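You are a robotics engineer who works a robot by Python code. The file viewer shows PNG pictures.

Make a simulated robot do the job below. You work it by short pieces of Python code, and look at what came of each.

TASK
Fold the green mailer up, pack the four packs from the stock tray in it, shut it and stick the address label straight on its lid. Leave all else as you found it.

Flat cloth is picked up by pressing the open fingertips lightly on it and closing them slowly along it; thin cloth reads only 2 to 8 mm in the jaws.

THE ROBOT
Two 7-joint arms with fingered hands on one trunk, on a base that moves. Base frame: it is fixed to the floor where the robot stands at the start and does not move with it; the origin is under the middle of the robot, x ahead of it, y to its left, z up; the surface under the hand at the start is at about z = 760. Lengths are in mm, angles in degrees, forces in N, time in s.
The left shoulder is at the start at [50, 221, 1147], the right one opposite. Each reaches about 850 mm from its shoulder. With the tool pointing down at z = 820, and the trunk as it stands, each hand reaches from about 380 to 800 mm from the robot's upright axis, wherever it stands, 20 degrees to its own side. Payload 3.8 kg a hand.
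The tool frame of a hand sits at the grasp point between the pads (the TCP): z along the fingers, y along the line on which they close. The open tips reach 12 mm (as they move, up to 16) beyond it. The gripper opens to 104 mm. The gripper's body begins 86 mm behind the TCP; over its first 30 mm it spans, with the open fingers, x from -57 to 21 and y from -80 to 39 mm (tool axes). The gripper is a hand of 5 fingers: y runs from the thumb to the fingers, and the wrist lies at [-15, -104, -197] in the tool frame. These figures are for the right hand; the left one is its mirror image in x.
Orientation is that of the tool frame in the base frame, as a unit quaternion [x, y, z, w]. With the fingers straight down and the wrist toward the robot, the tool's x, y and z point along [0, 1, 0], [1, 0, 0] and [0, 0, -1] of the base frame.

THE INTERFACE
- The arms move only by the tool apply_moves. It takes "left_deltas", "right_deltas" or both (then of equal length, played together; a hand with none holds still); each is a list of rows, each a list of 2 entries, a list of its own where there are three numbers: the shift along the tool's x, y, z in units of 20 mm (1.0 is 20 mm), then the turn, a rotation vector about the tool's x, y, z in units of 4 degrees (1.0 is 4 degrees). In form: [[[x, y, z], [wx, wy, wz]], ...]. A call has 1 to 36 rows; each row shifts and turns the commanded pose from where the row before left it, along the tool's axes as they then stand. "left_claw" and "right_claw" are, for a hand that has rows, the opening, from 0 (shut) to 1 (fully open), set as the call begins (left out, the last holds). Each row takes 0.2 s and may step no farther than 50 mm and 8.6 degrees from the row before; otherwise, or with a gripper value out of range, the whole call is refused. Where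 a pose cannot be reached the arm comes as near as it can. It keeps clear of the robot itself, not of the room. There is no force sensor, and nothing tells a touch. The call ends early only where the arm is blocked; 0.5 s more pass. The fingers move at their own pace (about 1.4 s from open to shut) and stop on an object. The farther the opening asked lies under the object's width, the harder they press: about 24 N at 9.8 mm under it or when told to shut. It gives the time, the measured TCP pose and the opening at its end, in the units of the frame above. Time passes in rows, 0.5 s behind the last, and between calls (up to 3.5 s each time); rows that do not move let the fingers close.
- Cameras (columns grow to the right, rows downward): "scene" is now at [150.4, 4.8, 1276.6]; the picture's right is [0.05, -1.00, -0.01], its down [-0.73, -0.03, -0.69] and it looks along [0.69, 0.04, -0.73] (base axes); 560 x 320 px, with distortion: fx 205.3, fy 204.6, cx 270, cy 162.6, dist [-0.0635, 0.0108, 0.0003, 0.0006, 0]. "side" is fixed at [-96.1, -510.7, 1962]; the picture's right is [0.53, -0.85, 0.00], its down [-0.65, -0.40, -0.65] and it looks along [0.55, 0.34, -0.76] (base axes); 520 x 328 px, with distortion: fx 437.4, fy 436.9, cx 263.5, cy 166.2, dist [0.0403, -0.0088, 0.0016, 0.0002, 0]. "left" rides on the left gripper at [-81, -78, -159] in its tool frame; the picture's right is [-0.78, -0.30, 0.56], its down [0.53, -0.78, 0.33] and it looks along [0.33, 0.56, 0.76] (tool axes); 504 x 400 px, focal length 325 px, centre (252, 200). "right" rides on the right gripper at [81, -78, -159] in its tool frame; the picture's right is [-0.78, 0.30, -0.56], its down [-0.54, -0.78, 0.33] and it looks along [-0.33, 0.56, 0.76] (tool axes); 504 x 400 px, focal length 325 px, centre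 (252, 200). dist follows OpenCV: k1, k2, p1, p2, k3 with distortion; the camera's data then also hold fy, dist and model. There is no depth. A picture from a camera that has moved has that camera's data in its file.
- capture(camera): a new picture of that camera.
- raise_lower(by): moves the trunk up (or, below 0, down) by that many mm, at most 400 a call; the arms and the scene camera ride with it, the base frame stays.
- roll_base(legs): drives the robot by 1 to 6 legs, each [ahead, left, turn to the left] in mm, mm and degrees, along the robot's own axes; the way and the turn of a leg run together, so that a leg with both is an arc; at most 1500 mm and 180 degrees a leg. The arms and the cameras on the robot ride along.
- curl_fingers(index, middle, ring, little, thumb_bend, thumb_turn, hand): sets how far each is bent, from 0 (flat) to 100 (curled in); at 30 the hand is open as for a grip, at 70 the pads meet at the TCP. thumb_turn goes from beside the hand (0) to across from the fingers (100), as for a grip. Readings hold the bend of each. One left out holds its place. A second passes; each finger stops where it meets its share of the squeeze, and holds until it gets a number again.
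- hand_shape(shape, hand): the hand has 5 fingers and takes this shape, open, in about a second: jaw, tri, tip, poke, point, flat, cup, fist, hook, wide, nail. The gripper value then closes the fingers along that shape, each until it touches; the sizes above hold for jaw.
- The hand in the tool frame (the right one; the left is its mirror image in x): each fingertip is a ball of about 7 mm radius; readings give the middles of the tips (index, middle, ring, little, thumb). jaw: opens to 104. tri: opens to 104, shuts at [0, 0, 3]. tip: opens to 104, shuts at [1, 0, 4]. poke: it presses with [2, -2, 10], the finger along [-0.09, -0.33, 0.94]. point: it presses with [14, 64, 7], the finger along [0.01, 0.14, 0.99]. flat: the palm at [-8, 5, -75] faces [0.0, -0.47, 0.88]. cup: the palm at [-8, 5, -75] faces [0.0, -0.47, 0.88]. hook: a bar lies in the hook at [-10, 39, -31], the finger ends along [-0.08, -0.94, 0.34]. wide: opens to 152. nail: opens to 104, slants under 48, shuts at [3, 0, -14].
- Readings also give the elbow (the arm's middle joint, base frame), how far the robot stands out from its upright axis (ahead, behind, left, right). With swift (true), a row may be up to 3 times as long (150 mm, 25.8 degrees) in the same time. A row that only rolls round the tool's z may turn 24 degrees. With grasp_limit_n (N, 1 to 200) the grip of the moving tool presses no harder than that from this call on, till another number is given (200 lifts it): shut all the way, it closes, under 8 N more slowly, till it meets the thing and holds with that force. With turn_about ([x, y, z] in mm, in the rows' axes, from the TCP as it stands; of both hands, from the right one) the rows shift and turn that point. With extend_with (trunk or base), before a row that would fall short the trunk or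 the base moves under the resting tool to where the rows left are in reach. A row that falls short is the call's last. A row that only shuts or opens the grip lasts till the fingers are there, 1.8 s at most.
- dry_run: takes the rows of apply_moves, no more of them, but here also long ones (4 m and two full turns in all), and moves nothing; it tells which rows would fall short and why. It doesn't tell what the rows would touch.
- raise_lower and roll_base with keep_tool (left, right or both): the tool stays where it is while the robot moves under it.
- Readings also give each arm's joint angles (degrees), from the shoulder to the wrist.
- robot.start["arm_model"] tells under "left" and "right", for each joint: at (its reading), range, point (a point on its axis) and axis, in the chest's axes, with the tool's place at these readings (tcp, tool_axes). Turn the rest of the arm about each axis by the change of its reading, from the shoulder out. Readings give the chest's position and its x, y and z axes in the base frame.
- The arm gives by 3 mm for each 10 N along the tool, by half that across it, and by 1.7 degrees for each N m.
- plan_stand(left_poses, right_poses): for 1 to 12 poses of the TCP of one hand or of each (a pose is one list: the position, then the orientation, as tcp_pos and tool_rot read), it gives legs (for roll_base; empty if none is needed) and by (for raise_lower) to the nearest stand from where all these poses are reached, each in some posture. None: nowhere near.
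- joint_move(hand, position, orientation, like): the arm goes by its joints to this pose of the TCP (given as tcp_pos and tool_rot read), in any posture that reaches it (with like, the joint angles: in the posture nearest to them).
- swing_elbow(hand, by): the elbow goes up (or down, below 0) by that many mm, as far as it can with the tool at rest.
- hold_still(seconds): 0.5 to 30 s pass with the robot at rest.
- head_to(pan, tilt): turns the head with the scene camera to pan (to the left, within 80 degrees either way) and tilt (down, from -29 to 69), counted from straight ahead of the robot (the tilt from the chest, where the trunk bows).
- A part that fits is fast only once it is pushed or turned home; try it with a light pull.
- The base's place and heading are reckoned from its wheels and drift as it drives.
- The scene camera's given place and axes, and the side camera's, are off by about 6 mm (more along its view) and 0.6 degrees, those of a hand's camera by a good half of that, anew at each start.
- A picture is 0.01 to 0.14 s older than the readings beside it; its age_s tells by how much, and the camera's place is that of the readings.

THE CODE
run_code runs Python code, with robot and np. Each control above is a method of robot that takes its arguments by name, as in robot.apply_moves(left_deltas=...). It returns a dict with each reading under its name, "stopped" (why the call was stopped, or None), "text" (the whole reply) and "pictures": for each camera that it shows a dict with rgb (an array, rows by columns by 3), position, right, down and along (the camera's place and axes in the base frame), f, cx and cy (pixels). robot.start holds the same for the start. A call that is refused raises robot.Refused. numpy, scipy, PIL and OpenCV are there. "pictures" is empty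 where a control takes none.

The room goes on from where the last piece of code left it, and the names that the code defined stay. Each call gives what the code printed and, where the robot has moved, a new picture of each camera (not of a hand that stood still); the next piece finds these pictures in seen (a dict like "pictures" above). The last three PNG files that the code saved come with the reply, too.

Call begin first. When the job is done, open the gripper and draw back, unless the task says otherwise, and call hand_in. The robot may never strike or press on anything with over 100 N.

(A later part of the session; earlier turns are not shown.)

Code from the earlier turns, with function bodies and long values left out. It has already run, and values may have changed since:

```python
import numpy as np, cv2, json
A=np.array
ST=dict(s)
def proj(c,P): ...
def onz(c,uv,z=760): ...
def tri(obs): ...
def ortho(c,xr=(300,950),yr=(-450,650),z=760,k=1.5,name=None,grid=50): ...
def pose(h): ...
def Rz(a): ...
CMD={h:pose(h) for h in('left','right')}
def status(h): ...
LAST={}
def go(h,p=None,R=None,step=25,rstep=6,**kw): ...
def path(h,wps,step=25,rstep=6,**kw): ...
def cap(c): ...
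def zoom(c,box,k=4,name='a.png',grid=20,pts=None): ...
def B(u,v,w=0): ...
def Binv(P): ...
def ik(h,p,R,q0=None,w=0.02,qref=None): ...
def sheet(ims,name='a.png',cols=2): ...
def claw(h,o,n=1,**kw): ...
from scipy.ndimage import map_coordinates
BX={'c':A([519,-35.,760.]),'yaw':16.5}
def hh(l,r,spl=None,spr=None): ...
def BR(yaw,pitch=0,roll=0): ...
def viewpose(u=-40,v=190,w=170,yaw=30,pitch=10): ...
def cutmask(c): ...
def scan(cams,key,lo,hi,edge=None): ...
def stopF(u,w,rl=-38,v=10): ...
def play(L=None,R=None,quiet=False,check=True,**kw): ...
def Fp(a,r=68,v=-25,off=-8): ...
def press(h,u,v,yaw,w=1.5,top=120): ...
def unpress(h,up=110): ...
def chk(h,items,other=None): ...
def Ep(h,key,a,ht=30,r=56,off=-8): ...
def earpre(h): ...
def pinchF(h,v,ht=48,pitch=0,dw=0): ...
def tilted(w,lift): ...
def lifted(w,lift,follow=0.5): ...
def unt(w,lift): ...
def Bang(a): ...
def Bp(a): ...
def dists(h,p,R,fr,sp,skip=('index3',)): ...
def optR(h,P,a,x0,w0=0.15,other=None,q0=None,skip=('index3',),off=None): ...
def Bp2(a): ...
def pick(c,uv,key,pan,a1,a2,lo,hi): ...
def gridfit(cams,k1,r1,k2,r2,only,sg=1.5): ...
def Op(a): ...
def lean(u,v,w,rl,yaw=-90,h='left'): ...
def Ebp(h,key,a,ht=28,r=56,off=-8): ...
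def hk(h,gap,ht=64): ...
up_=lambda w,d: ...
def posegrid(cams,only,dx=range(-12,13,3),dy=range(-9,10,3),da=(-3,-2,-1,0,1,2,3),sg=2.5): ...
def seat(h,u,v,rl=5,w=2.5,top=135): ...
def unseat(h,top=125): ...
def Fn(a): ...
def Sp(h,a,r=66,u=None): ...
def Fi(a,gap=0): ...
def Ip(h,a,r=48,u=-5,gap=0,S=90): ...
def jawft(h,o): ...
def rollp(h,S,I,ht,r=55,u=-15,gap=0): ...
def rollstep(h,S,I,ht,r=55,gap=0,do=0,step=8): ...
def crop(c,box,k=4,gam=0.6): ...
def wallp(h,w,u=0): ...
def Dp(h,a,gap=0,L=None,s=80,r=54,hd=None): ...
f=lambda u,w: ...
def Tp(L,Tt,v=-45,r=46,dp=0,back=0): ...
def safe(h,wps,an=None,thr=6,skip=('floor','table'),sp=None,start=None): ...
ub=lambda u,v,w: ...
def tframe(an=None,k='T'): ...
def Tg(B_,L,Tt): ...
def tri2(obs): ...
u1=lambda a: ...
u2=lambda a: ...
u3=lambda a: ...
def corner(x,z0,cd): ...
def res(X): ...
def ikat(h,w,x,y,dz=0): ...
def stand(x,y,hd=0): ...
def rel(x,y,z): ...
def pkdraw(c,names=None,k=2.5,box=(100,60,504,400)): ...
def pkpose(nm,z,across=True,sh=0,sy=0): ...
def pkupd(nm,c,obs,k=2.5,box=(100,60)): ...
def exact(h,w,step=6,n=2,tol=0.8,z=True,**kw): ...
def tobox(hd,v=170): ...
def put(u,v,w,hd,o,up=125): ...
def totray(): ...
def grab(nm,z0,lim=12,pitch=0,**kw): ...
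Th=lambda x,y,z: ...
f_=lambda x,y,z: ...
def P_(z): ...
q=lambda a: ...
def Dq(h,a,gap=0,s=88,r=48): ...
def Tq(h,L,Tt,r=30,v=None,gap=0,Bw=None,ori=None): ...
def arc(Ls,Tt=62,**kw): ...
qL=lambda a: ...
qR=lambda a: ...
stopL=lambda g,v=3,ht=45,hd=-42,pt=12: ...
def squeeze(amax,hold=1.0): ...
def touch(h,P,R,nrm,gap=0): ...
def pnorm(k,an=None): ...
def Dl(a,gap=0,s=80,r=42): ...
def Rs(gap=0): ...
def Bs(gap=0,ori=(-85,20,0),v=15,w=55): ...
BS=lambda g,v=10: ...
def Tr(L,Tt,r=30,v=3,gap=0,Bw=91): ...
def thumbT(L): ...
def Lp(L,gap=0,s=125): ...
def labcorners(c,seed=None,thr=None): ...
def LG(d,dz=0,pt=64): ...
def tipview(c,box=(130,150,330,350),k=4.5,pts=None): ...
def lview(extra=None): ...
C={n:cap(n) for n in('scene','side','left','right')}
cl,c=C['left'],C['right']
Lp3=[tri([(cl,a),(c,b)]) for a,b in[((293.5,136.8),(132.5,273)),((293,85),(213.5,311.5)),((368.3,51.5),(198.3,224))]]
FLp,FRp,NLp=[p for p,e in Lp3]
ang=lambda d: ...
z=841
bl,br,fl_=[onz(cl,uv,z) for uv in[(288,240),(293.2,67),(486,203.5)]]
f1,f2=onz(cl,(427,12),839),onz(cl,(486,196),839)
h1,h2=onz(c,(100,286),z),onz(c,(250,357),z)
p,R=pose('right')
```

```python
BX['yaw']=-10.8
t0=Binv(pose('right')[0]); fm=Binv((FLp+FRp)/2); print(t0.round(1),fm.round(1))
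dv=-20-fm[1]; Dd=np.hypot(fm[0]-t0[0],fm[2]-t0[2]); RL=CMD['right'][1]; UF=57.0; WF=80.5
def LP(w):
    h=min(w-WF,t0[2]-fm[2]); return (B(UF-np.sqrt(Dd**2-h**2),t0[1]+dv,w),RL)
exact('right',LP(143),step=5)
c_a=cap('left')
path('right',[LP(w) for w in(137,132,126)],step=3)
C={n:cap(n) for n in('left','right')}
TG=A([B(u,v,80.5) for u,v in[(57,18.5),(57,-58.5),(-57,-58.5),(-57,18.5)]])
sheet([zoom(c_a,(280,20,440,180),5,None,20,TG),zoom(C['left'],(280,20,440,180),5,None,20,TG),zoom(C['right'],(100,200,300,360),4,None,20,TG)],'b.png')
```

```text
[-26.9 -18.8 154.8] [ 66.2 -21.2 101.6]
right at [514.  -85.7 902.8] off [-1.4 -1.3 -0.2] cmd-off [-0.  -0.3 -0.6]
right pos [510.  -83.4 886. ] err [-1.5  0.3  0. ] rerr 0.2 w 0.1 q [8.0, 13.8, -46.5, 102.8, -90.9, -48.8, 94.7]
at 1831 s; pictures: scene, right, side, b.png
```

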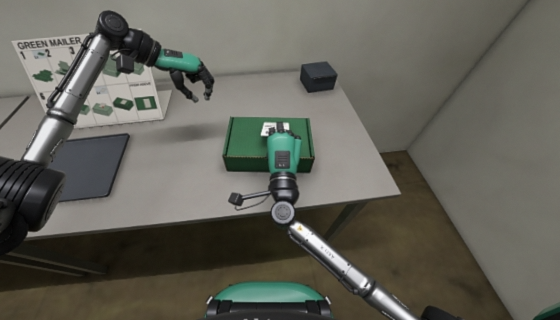

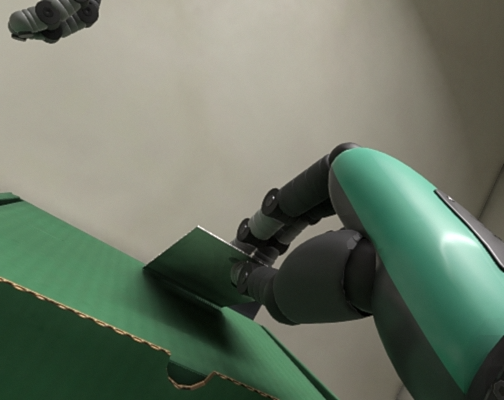

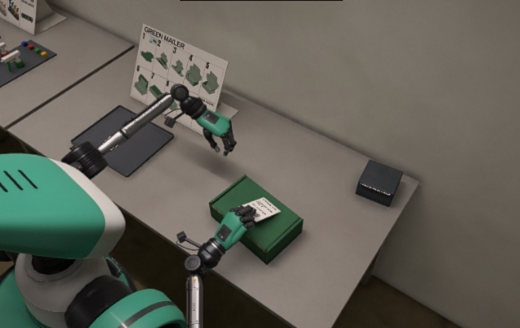

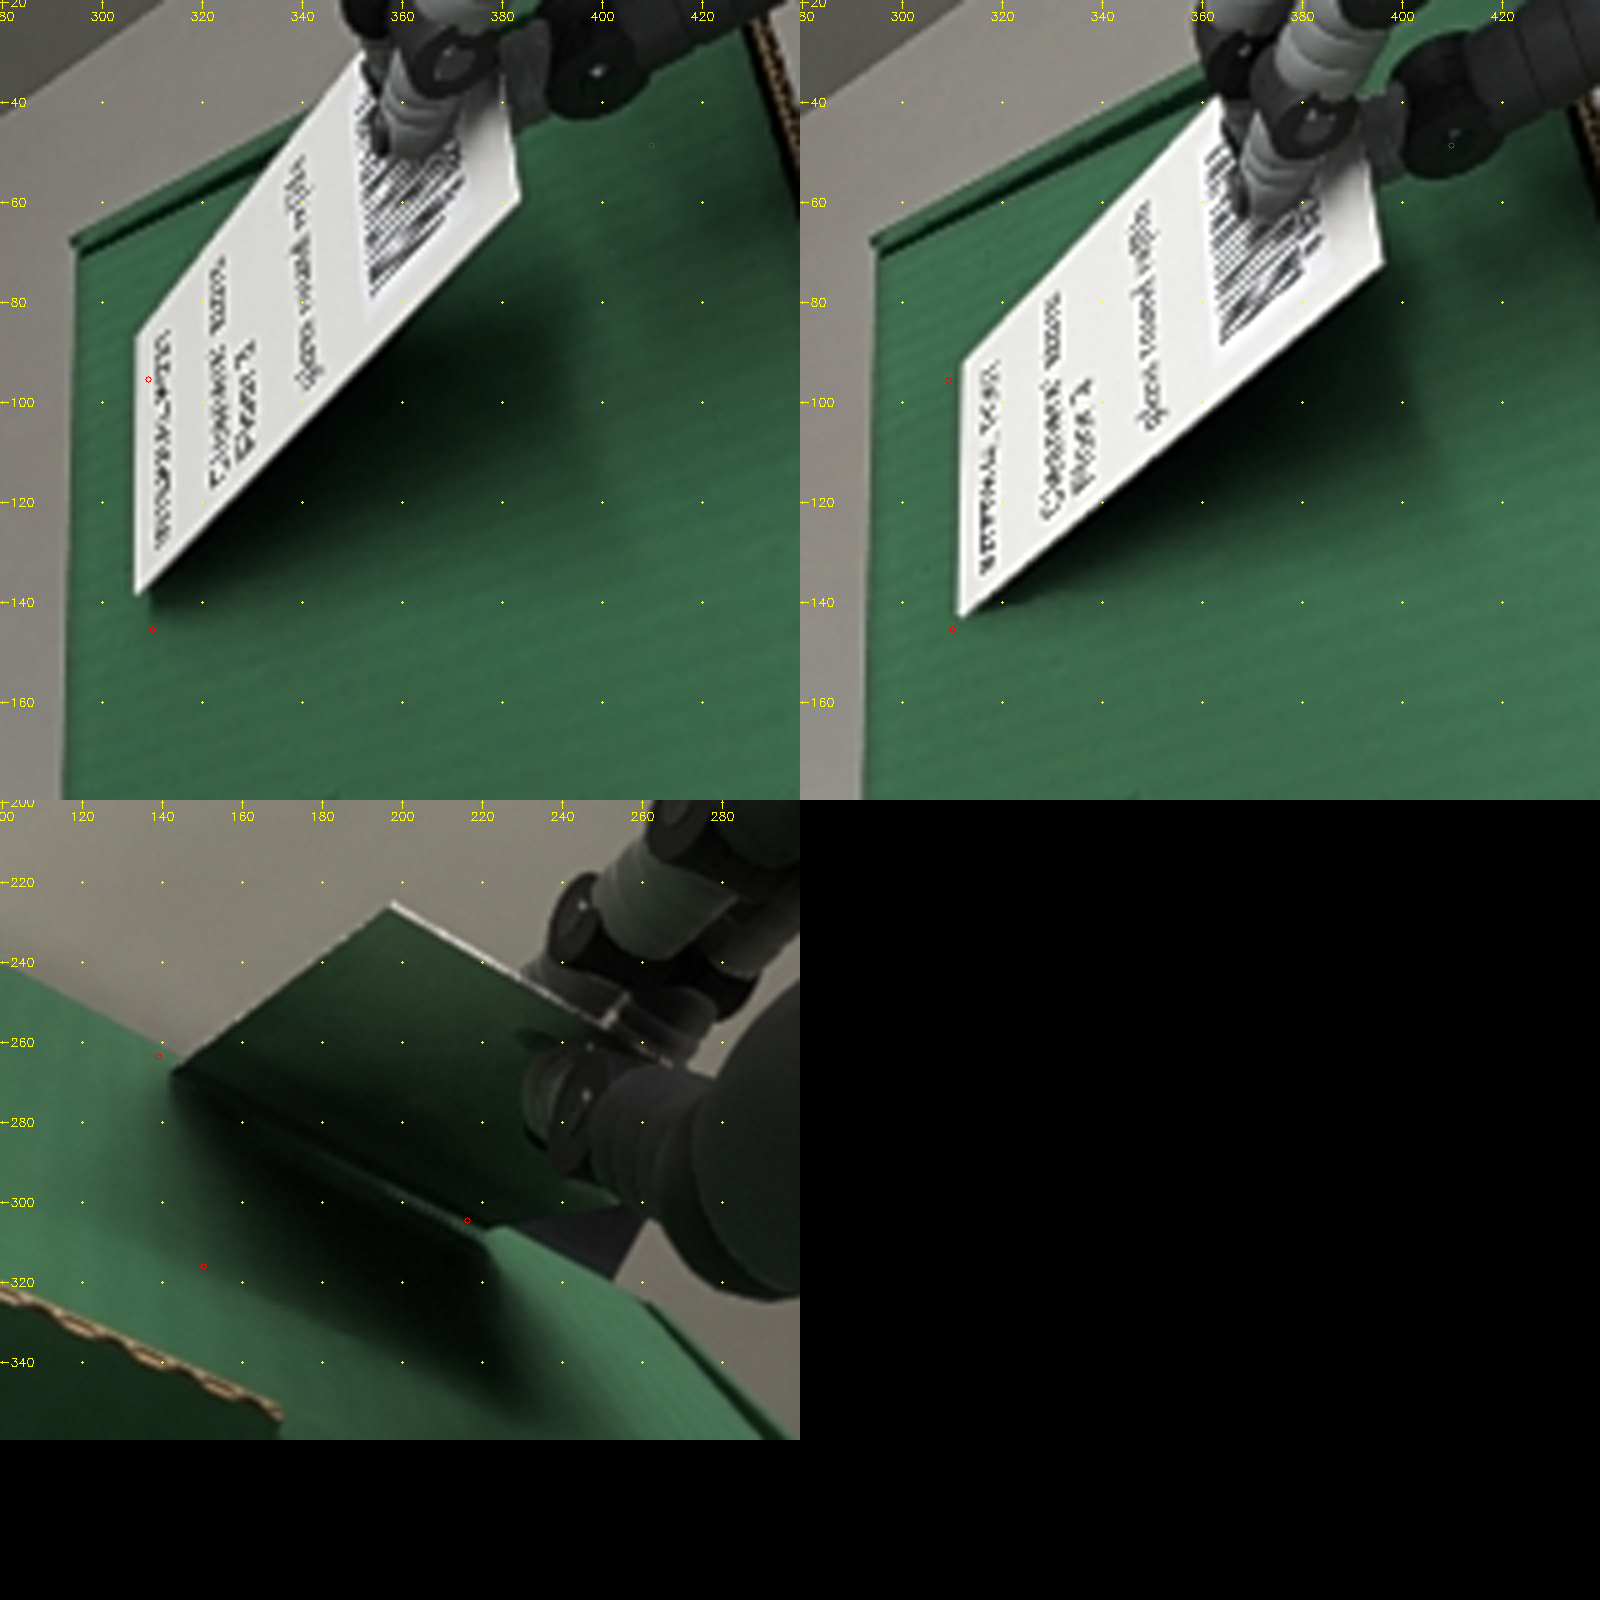

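```python
UF=58.0
path('right',[LP(w) for w in(120,114,108,104)],step=3)
C={n:cap(n) for n in('left','right')}
sheet([zoom(C['left'],(280,20,440,180),5.5,None,20,TG),zoom(C['right'],(110,190,290,350),5,None,20,TG)],'b.png')
```

```text
right pos [504.8 -80.5 863.3] err [-0.3  1.9 -0.7] rerr 0.3 w 0.1 q [7.8, 14.3, -48.0, 99.5, -94.2, -50.5, 99.6]
at 1834 s; pictures: scene, right, side, b.png
```

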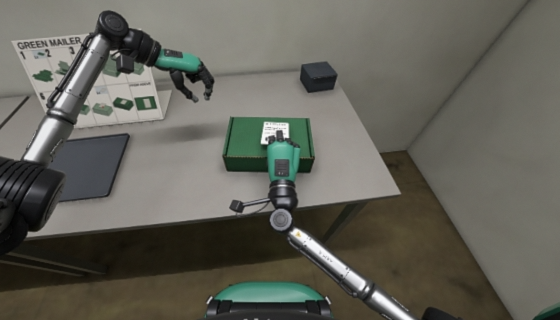

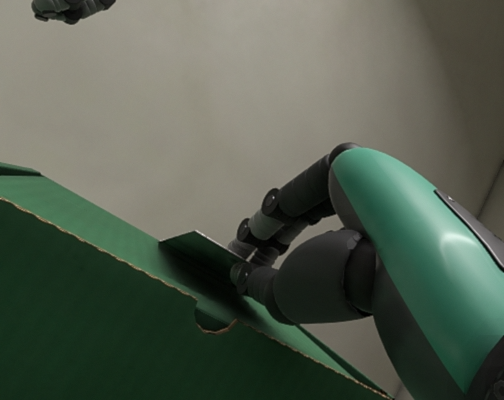

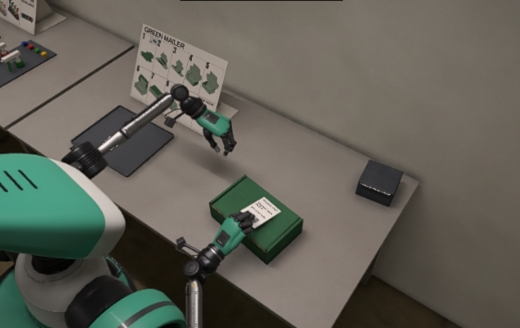

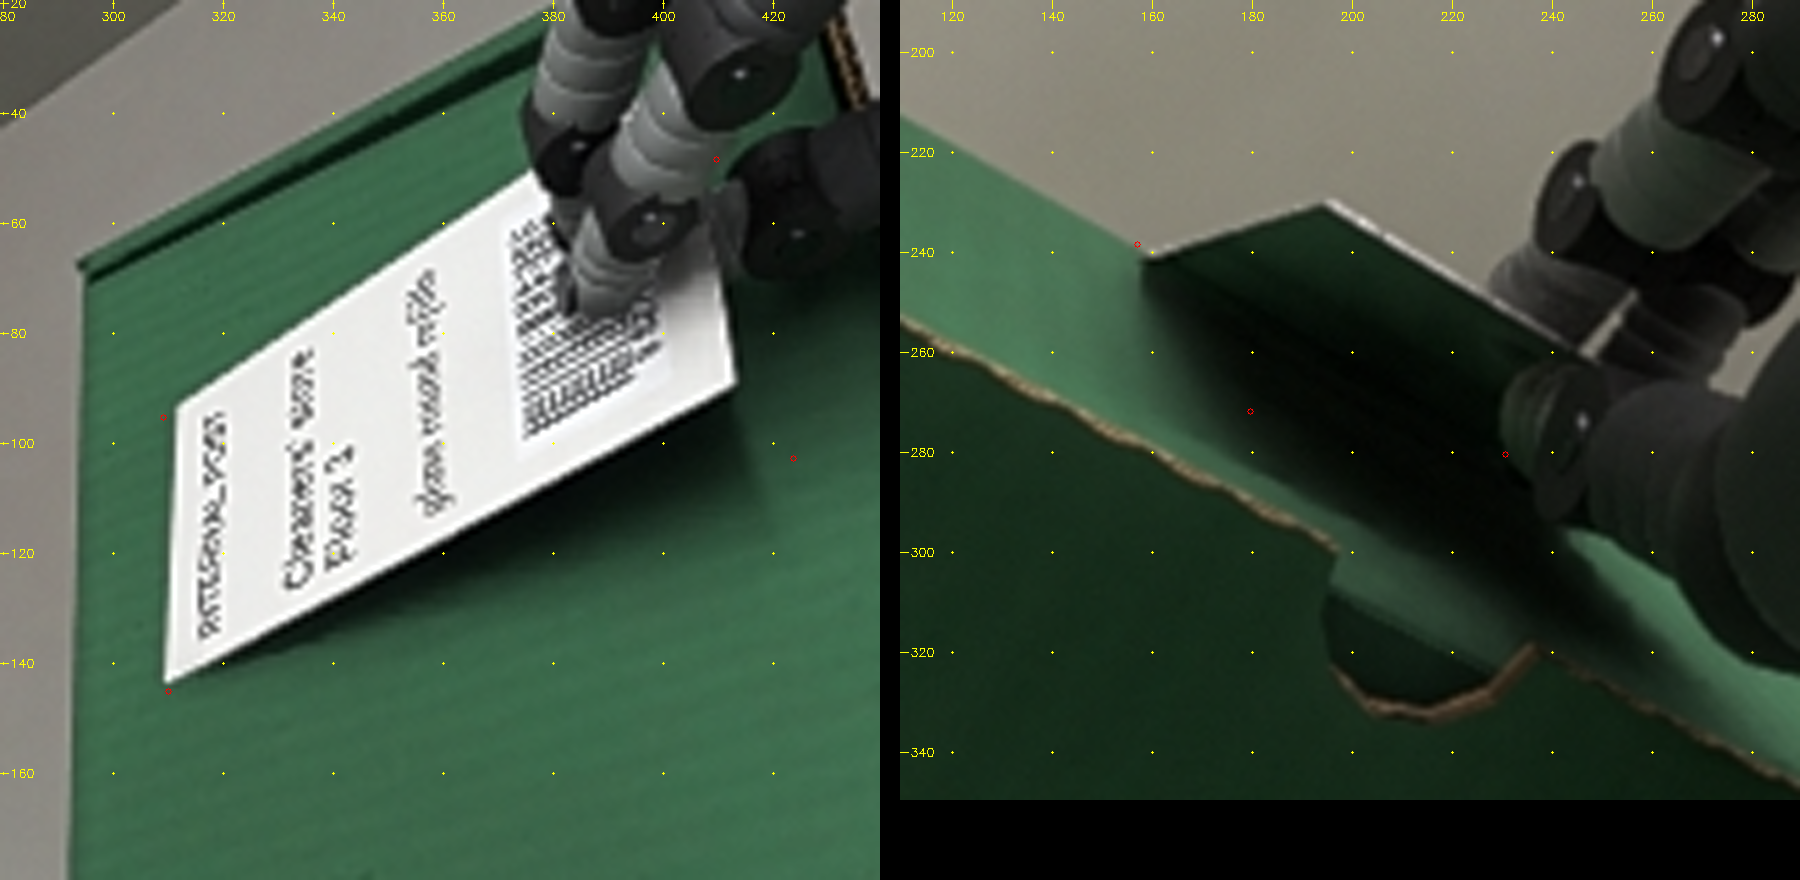

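```python
cl,c=C['left'],C['right']
FLp=onz(cl,(309,143.8),841); FRp=onz(cl,(311.3,93.5),841); NLp,e=tri([(cl,(413.5,89)),(c,(194.5,229))]); FL2,e2=tri([(cl,(309,143.8)),(c,(157.5,242))])
print(Binv(FLp).round(1),Binv(FRp).round(1),Binv(NLp).round(1),e,Binv(FL2).round(1),e2)
print('far',ang(FLp-FRp)-90,'long',ang(FL2-NLp),ang(FLp-NLp))
sd=cap('side'); cs=cap('scene')
sheet([ortho(cl,(440,660),(-230,80),841,2.6,None,0),ortho(sd,(440,660),(-230,80),841,2.6,None,0),ortho(cs,(440,660),(-230,80),841,2.6,None,0)],'b.png')
```

```text
[58.  16.5 81. ] [ 54.  -59.4  81. ] [-53.5  22.1 103.5] [1.3180137988425764, 2.1387163172637207] [59.  15.3 78.6] [0.7725080120573201, 1.0825951105470881]
far -13.840000000000003 long -14.22 -13.68
at 1834 s; pictures: b.png
```

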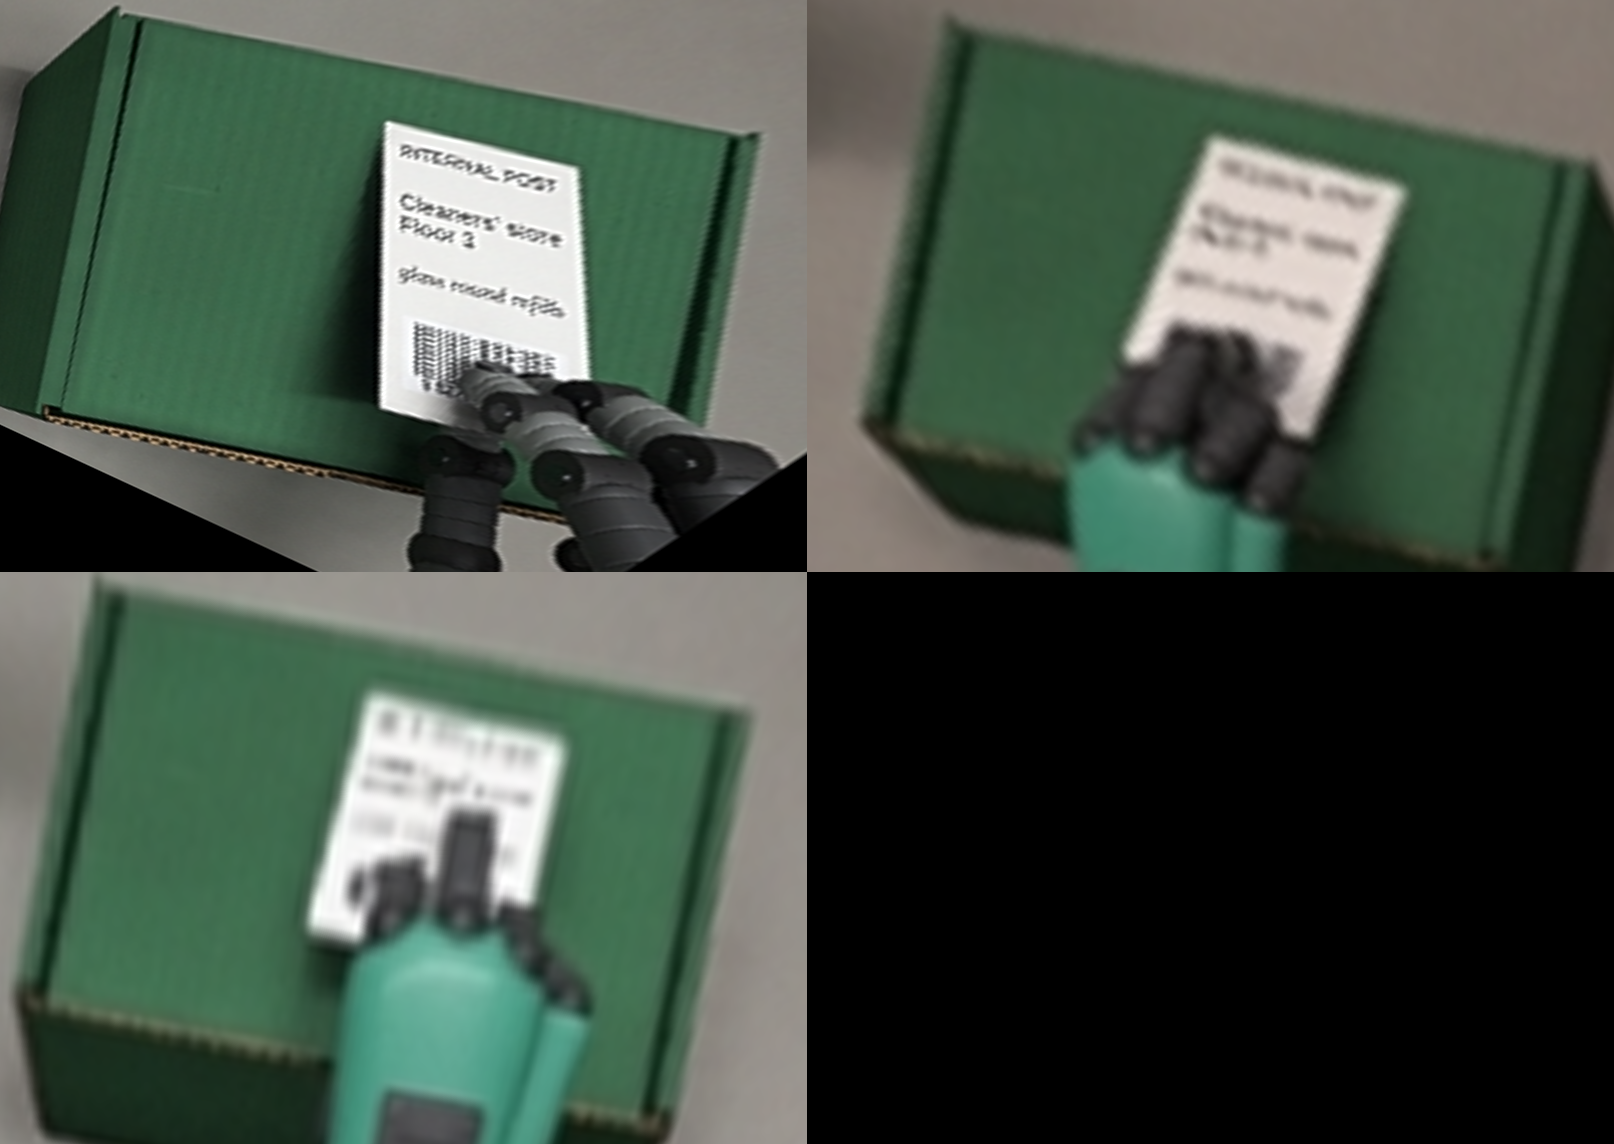

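```python
def edgeline(c,P0,P1,z=841,half=5,chan=lambda im:im.astype(float).mean(2),sign=0):
    "fit the strongest edge near the segment P0-P1 (on the plane z); returns heading and a point"
    g=chan(c['rgb']); P0=A(P0,float).copy(); P1=A(P1,float).copy(); P0[2]=P1[2]=z; d=(P1-P0)/np.linalg.norm(P1-P0); n=A([-d[1],d[0],0]); s=np.arange(-half,half,0.1); out=[]
    for t in np.linspace(0,1,40):
        Q=P0+(P1-P0)*t+s[:,None]*n; uv=proj(c,Q); f=map_coordinates(g,[uv[:,1],uv[:,0]],order=3); gr=np.gradient(cv2.GaussianBlur(f[None],(0,0),5)[0]); gr=np.abs(gr) if sign==0 else sign*gr
        out.append(Q[gr.argmax()])
    out=A(out); m=out.mean(0); v=np.linalg.svd(out-m)[2][0]; v*=np.sign(v@d); res=np.abs((out-m)@A([-v[1],v[0],0]))
    k=res<max(0.4,2*np.median(res)); m=out[k].mean(0); v=np.linalg.svd(out[k]-m)[2][0]; v*=np.sign(v@d)
    return ang(v),Binv(m).round(1),round(float(np.median(res)),2)
red=lambda im:im[...,0].astype(float)
def labhead(c):
    a=edgeline(c,B(57,-50),B(57,10),chan=red,half=6); b=edgeline(c,B(81,-105),B(81,105),chan=red,half=6)
    print('label far edge',a,'lid back edge',b,'diff',round(a[0]-b[0],2)); return a[0]-b[0]
labhead(cl)
def swing(a):
    p,R=CMD['right']; c0=B(56,-21,0); c0[2]=p[2]; go('right',c0+Rz(a).apply(p-c0),Rz(a)*R,step=2,rstep=1)
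swing(2.7); cl=cap('left'); labhead(cl)
sheet([ortho(cl,(440,660),(-230,80),841,2.6,None,0),zoom(cl,(280,20,440,180),3.6,None,20,TG)],'b.png')
```

```text
label far edge (76.04, array([ 55.4, -20. ,  81. ]), 0.16) lid back edge (78.79, array([78.5, -0. , 81. ]), 0.23) diff -2.75
right pos [505.  -86.8 864.2] err [0.9 0.4 0.2] rerr 0.3 w 0.1 q [7.9, 17.2, -47.8, 101.0, -93.5, -47.9, 101.4]
label far edge (79.61, array([ 55.8, -20. ,  81. ]), 0.14) lid back edge (78.76, array([78.4,  1.6, 81. ]), 0.19) diff 0.85
at 1835 s; pictures: scene, right, side, b.png
```

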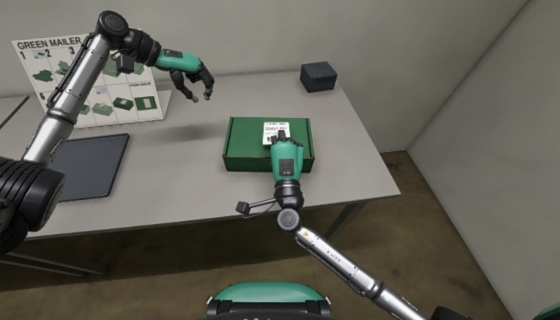

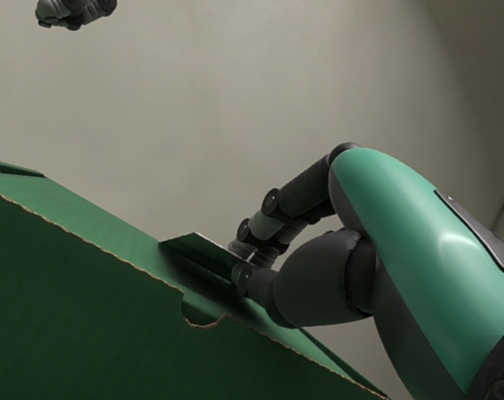

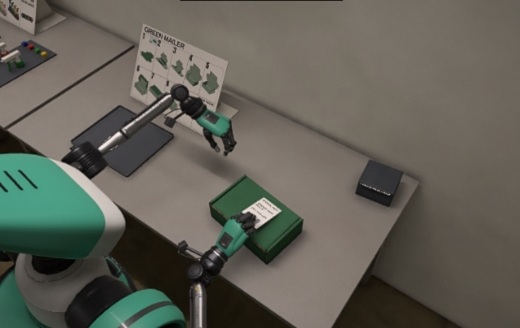

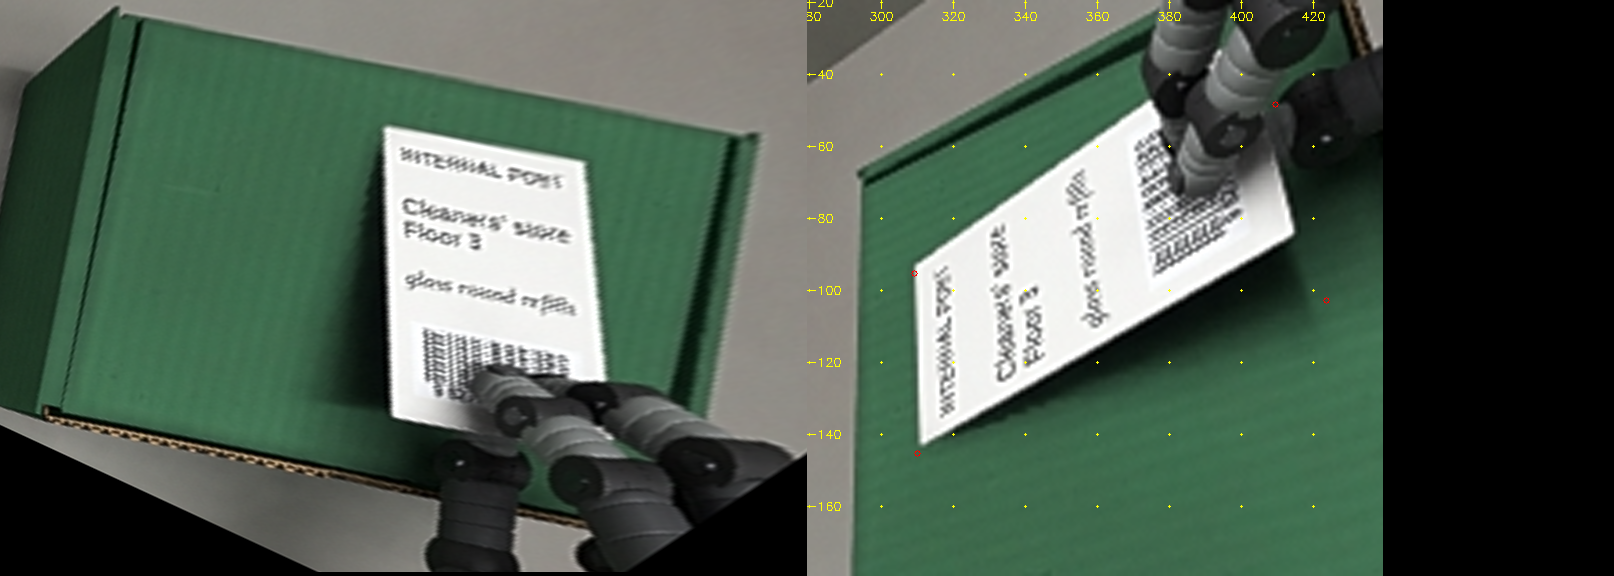

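```python
swing(-0.7); p,R=CMD['right']; go('right',p+ub(0,1.5,0),R,quiet=True)
cl=cap('left'); labhead(cl)
def LPin(u,v,gap=0,ori=(-60,-8,0)): return touch('left',B(u,v,80.5),BR(*ori),A([0,0,-1.]),gap)
for ori in[(-60,-8,0),(-45,-8,0),(-70,-8,8)]:
    w=LPin(42,-22,0,ori); q_,e=ik('left',*w); print(ori,hh(w,CMD['right']),q_.round(),round(e,1),[Binv(w[0]+w[1].apply(t)).round(0).tolist() for t in A(ST['left_fingertips'])[[0,1,4]]])
```

```text
right pos [504.5 -84.8 864.1] err [0.1 1.1 0.1] rerr 0.3 w 0.1 q [7.9, 16.7, -47.8, 100.9, -93.5, -48.3, 101.0]
label far edge (79.53, array([ 56., -20.,  81.]), 0.15) lid back edge (78.78, array([78.5,  1.6, 81. ]), 0.18) diff 0.75
(-60, -8, 0) (51, 'thumb2', 'index3') [ 62.   8. -48.  62.  55. -74. -25.] 0.0 [[35.0, -26.0, 88.0], [49.0, -18.0, 88.0], [26.0, 5.0, 93.0]]
(-45, -8, 0) (42, 'thumb2', 'index3') [ 59.   8. -47.  69.  44. -74.  -7.] 0.0 [[36.0, -28.0, 88.0], [48.0, -16.0, 88.0], [20.0, -0.0, 93.0]]
(-70, -8, 8) (54, 'thumb2', 'index3') [ 61.   9. -50.  66.  53. -72. -34.] 0.0 [[35.0, -25.0, 88.0], [49.0, -19.0, 90.0], [30.0, 7.0, 95.0]]
at 1836 s; pictures: scene, side
```

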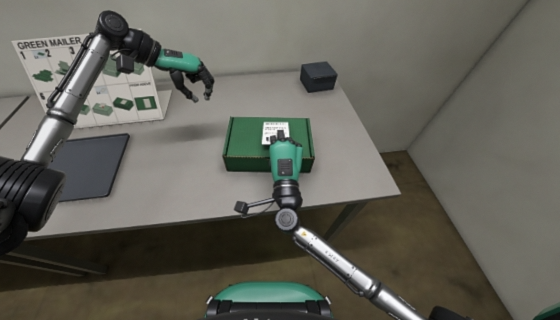

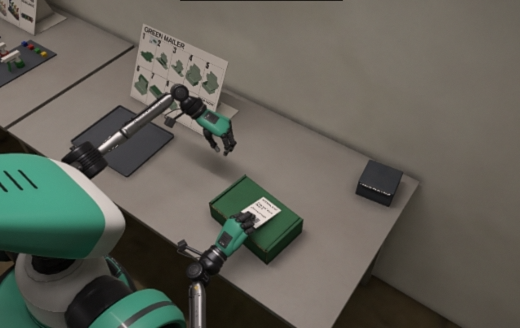

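```python
for i in range(3):
    d=labhead(cap('left'))
    if abs(d)<0.35: break
    swing(float(np.clip(-d,-1,1)))
wl=[LPin(42,60,80),LPin(42,-22,45),LPin(42,-22,10)]
o=safe('left',wl,thr=5)
if not o:
    path('left',wl[:2],step=15); exact('left',wl[2],step=6)
    C={n:cap(n) for n in('left','right')}; labhead(C['left'])
    sheet([crop(C['left'],(150,100,450,400),3,0.8),crop(C['right'],(60,130,300,330),3.6,0.7)],'b.png')
```

```text
label far edge (79.57, array([ 56., -20.,  81.]), 0.13) lid back edge (78.78, array([78.5,  1.6, 81. ]), 0.18) diff 0.79
right pos [506.  -83.2 863.5] err [ 1.1 -0.1 -0.5] rerr 0.4 w 0.1 q [7.7, 15.5, -47.7, 100.4, -93.2, -49.0, 99.8]
label far edge (78.65, array([ 55.7, -20. ,  81. ]), 0.03) lid back edge (78.79, array([78.5,  1.9, 81. ]), 0.2) diff -0.14
left path clearance {} hands 54
left pos [585.6 -88.2 899.5] err [-0.7  1.7  0.5] rerr 0.3 w 15.8 q [65.9, 9.1, -47.8, 65.2, 56.6, -78.3, -22.1]
left at [586.2 -90.  864.2] off [-0.1 -0.1  0.2] cmd-off [ 1.5 -2.2 -0.6]
label far edge (79.4, array([ 55.8, -19.9,  81. ]), 1.95) lid back edge (77.87, array([80.6, -0. , 81. ]), 3.48) diff 1.53
at 1842 s; pictures: scene, left, side, b.png
```

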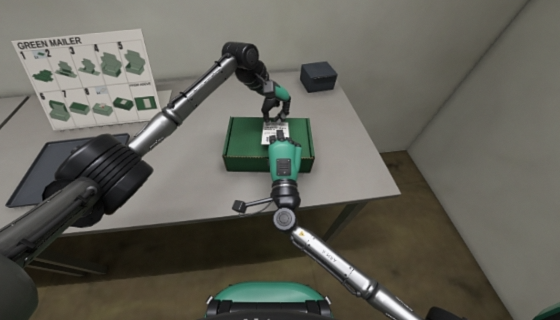

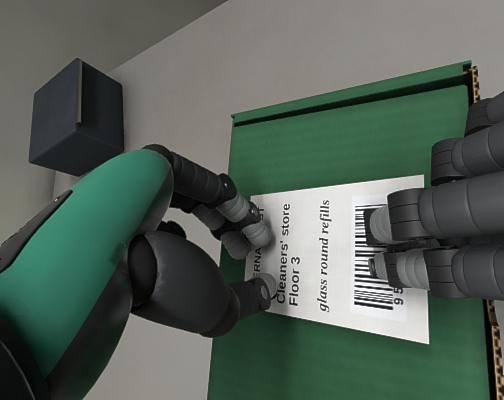

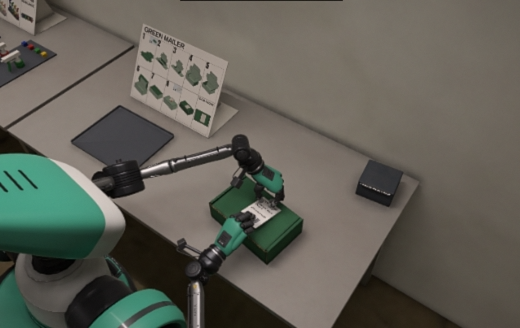

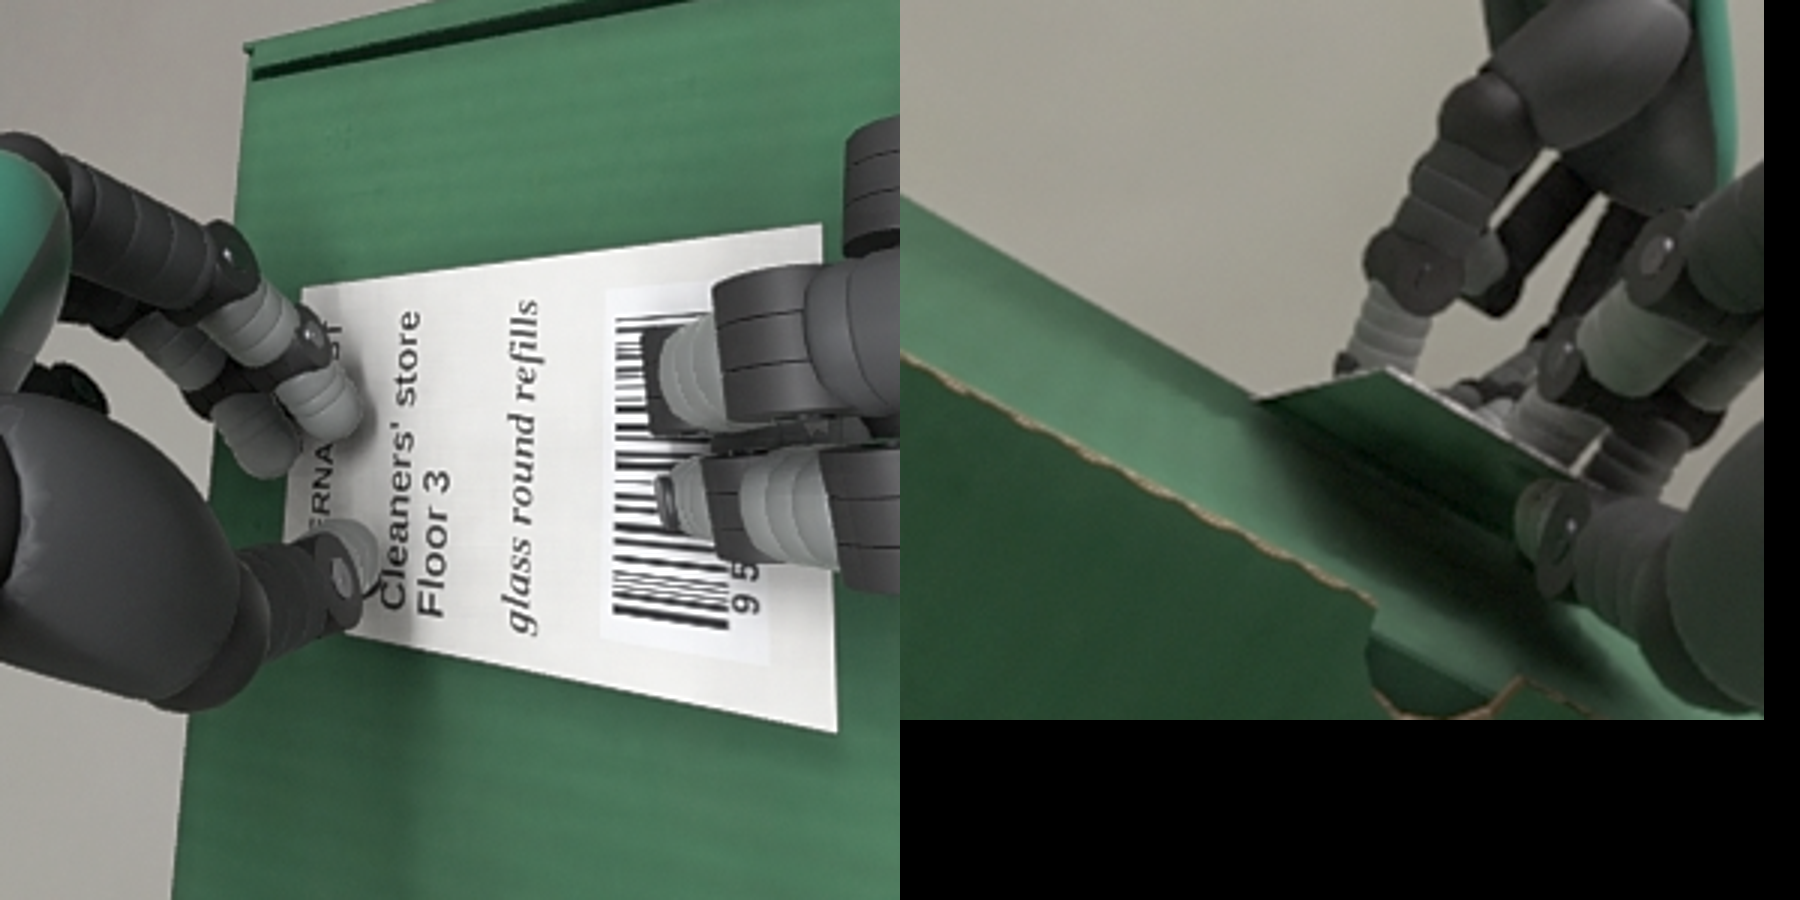

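```python
pL,RLh=CMD['left']; z0=pose('left')[0][2]-pL[2]
for dz in(6,9,11,13,15):
    go('left',pL-A([0,0,dz]),RLh,step=3,quiet=True); e=pose('left')[0]-CMD['left'][0]
    print(dz,pose('left')[0].round(1),e.round(1),round(e[2]-z0,1),A(ST['left_fingertips'])[[0,1]].tolist())
    if e[2]-z0>2.0: break
C={n:cap(n) for n in('left','right')}
sheet([crop(C['left'],(150,100,450,400),3,0.8),crop(C['right'],(60,130,300,330),3.6,0.7)],'b.png')
```

```text
6 [587.8 -92.3 859.2] [-0.1 -0.2  1.7] 1.0 [[-8.8, 13.3, 3.9], [8.3, 15.1, 3.8]]
9 [588.  -90.8 858.4] [0.1 1.3 3.9] 3.2 [[-8.5, 14.1, 2.5], [8.3, 15.1, 3.8]]
at 1844 s; pictures: scene, left, side, b.png
```

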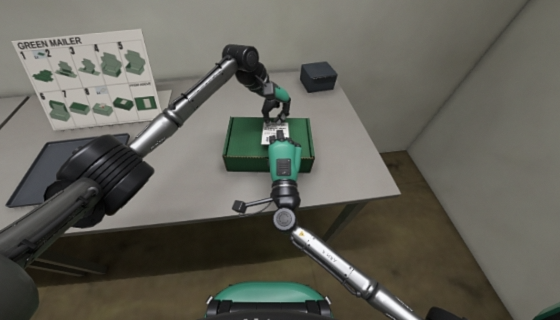

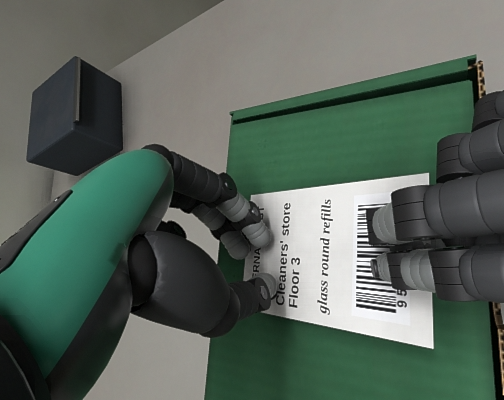

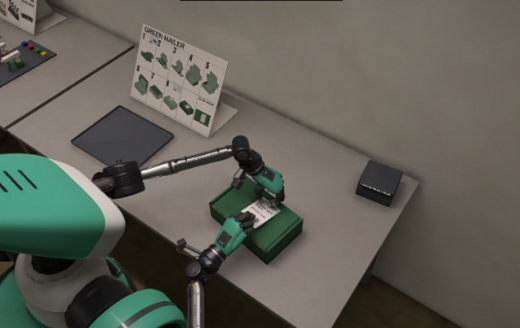

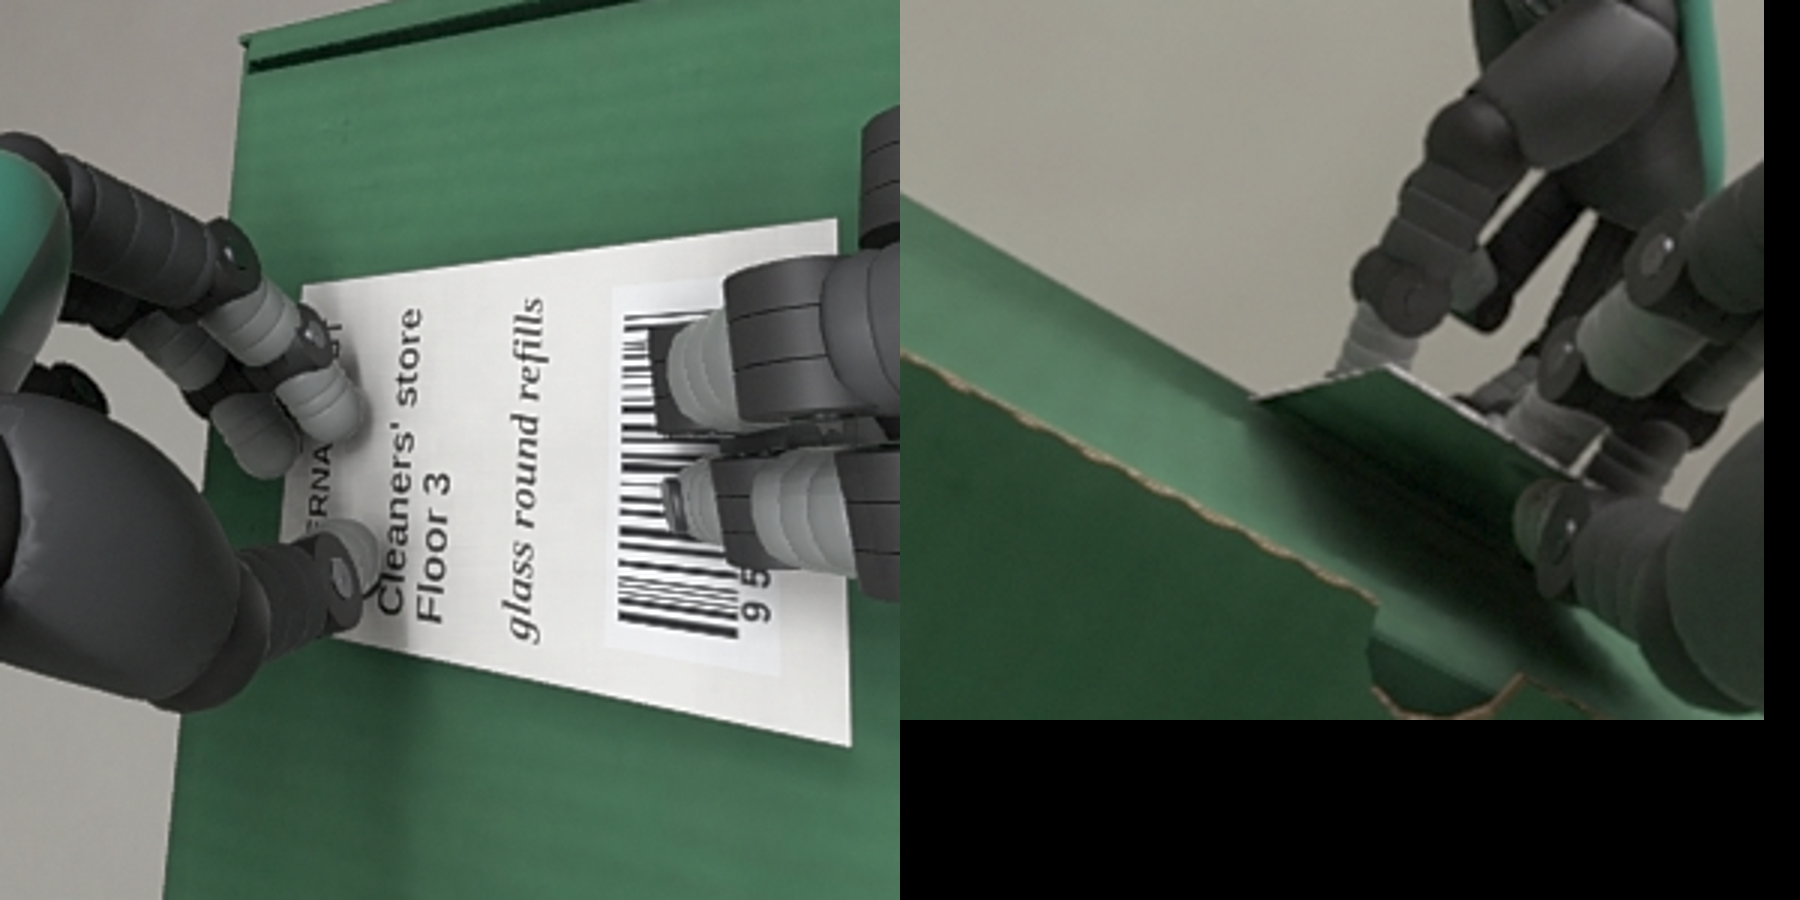

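```python
claw('right',0.1); status('left'); print(A(ST['right_fingertips'])[[0,1,4]].tolist())
p,R=CMD['right']
path('right',[(p+ub(-10,0,0),R)],step=3); status('left'); c_m=cap('left'); r_m=cap('right')
path('right',[(p+ub(-32,0,1),R)],step=4); status('left')
C={n:cap(n) for n in('left','right')}
sheet([crop(c_m,(180,100,480,400),2.6,0.8),crop(r_m,(60,130,300,330),3.2,0.7),crop(C['left'],(180,100,480,400),2.6,0.8),crop(C['right'],(60,130,300,330),3.2,0.7)],'b.png')
```

```text
left pos [587.6 -90.8 857.9] err [-0.3  1.3  3.4] rerr 0.2 w 15.0 q [63.0, 8.1, -48.6, 61.8, 55.5, -73.5, -24.7]
[[8.3, 10.2, 4.1], [-9.0, 10.3, 2.8], [-0.1, -14.4, 2.2]]
right pos [493.8 -80.8 863.7] err [-1.3  0.4 -0.3] rerr 0.3 w 8.9 q [6.4, 16.0, -48.2, 101.8, -93.8, -49.7, 99.5]
left pos [587.5 -90.4 858.1] err [-0.4  1.7  3.6] rerr 0.2 w 16.1 q [63.0, 8.2, -48.6, 61.7, 55.5, -73.6, -24.8]
right pos [473.6 -76.7 864.6] err [ 0.1  0.4 -0.4] rerr 0.3 w 10.0 q [3.6, 17.2, -49.4, 104.9, -95.0, -51.3, 98.8]
left pos [586.3 -89.8 854.6] err [-1.6  2.3  0.1] rerr 0.2 w 15.5 q [62.9, 8.1, -48.7, 61.6, 55.3, -73.5, -24.8]
at 1848 s; pictures: scene, right, left, side, b.png
```

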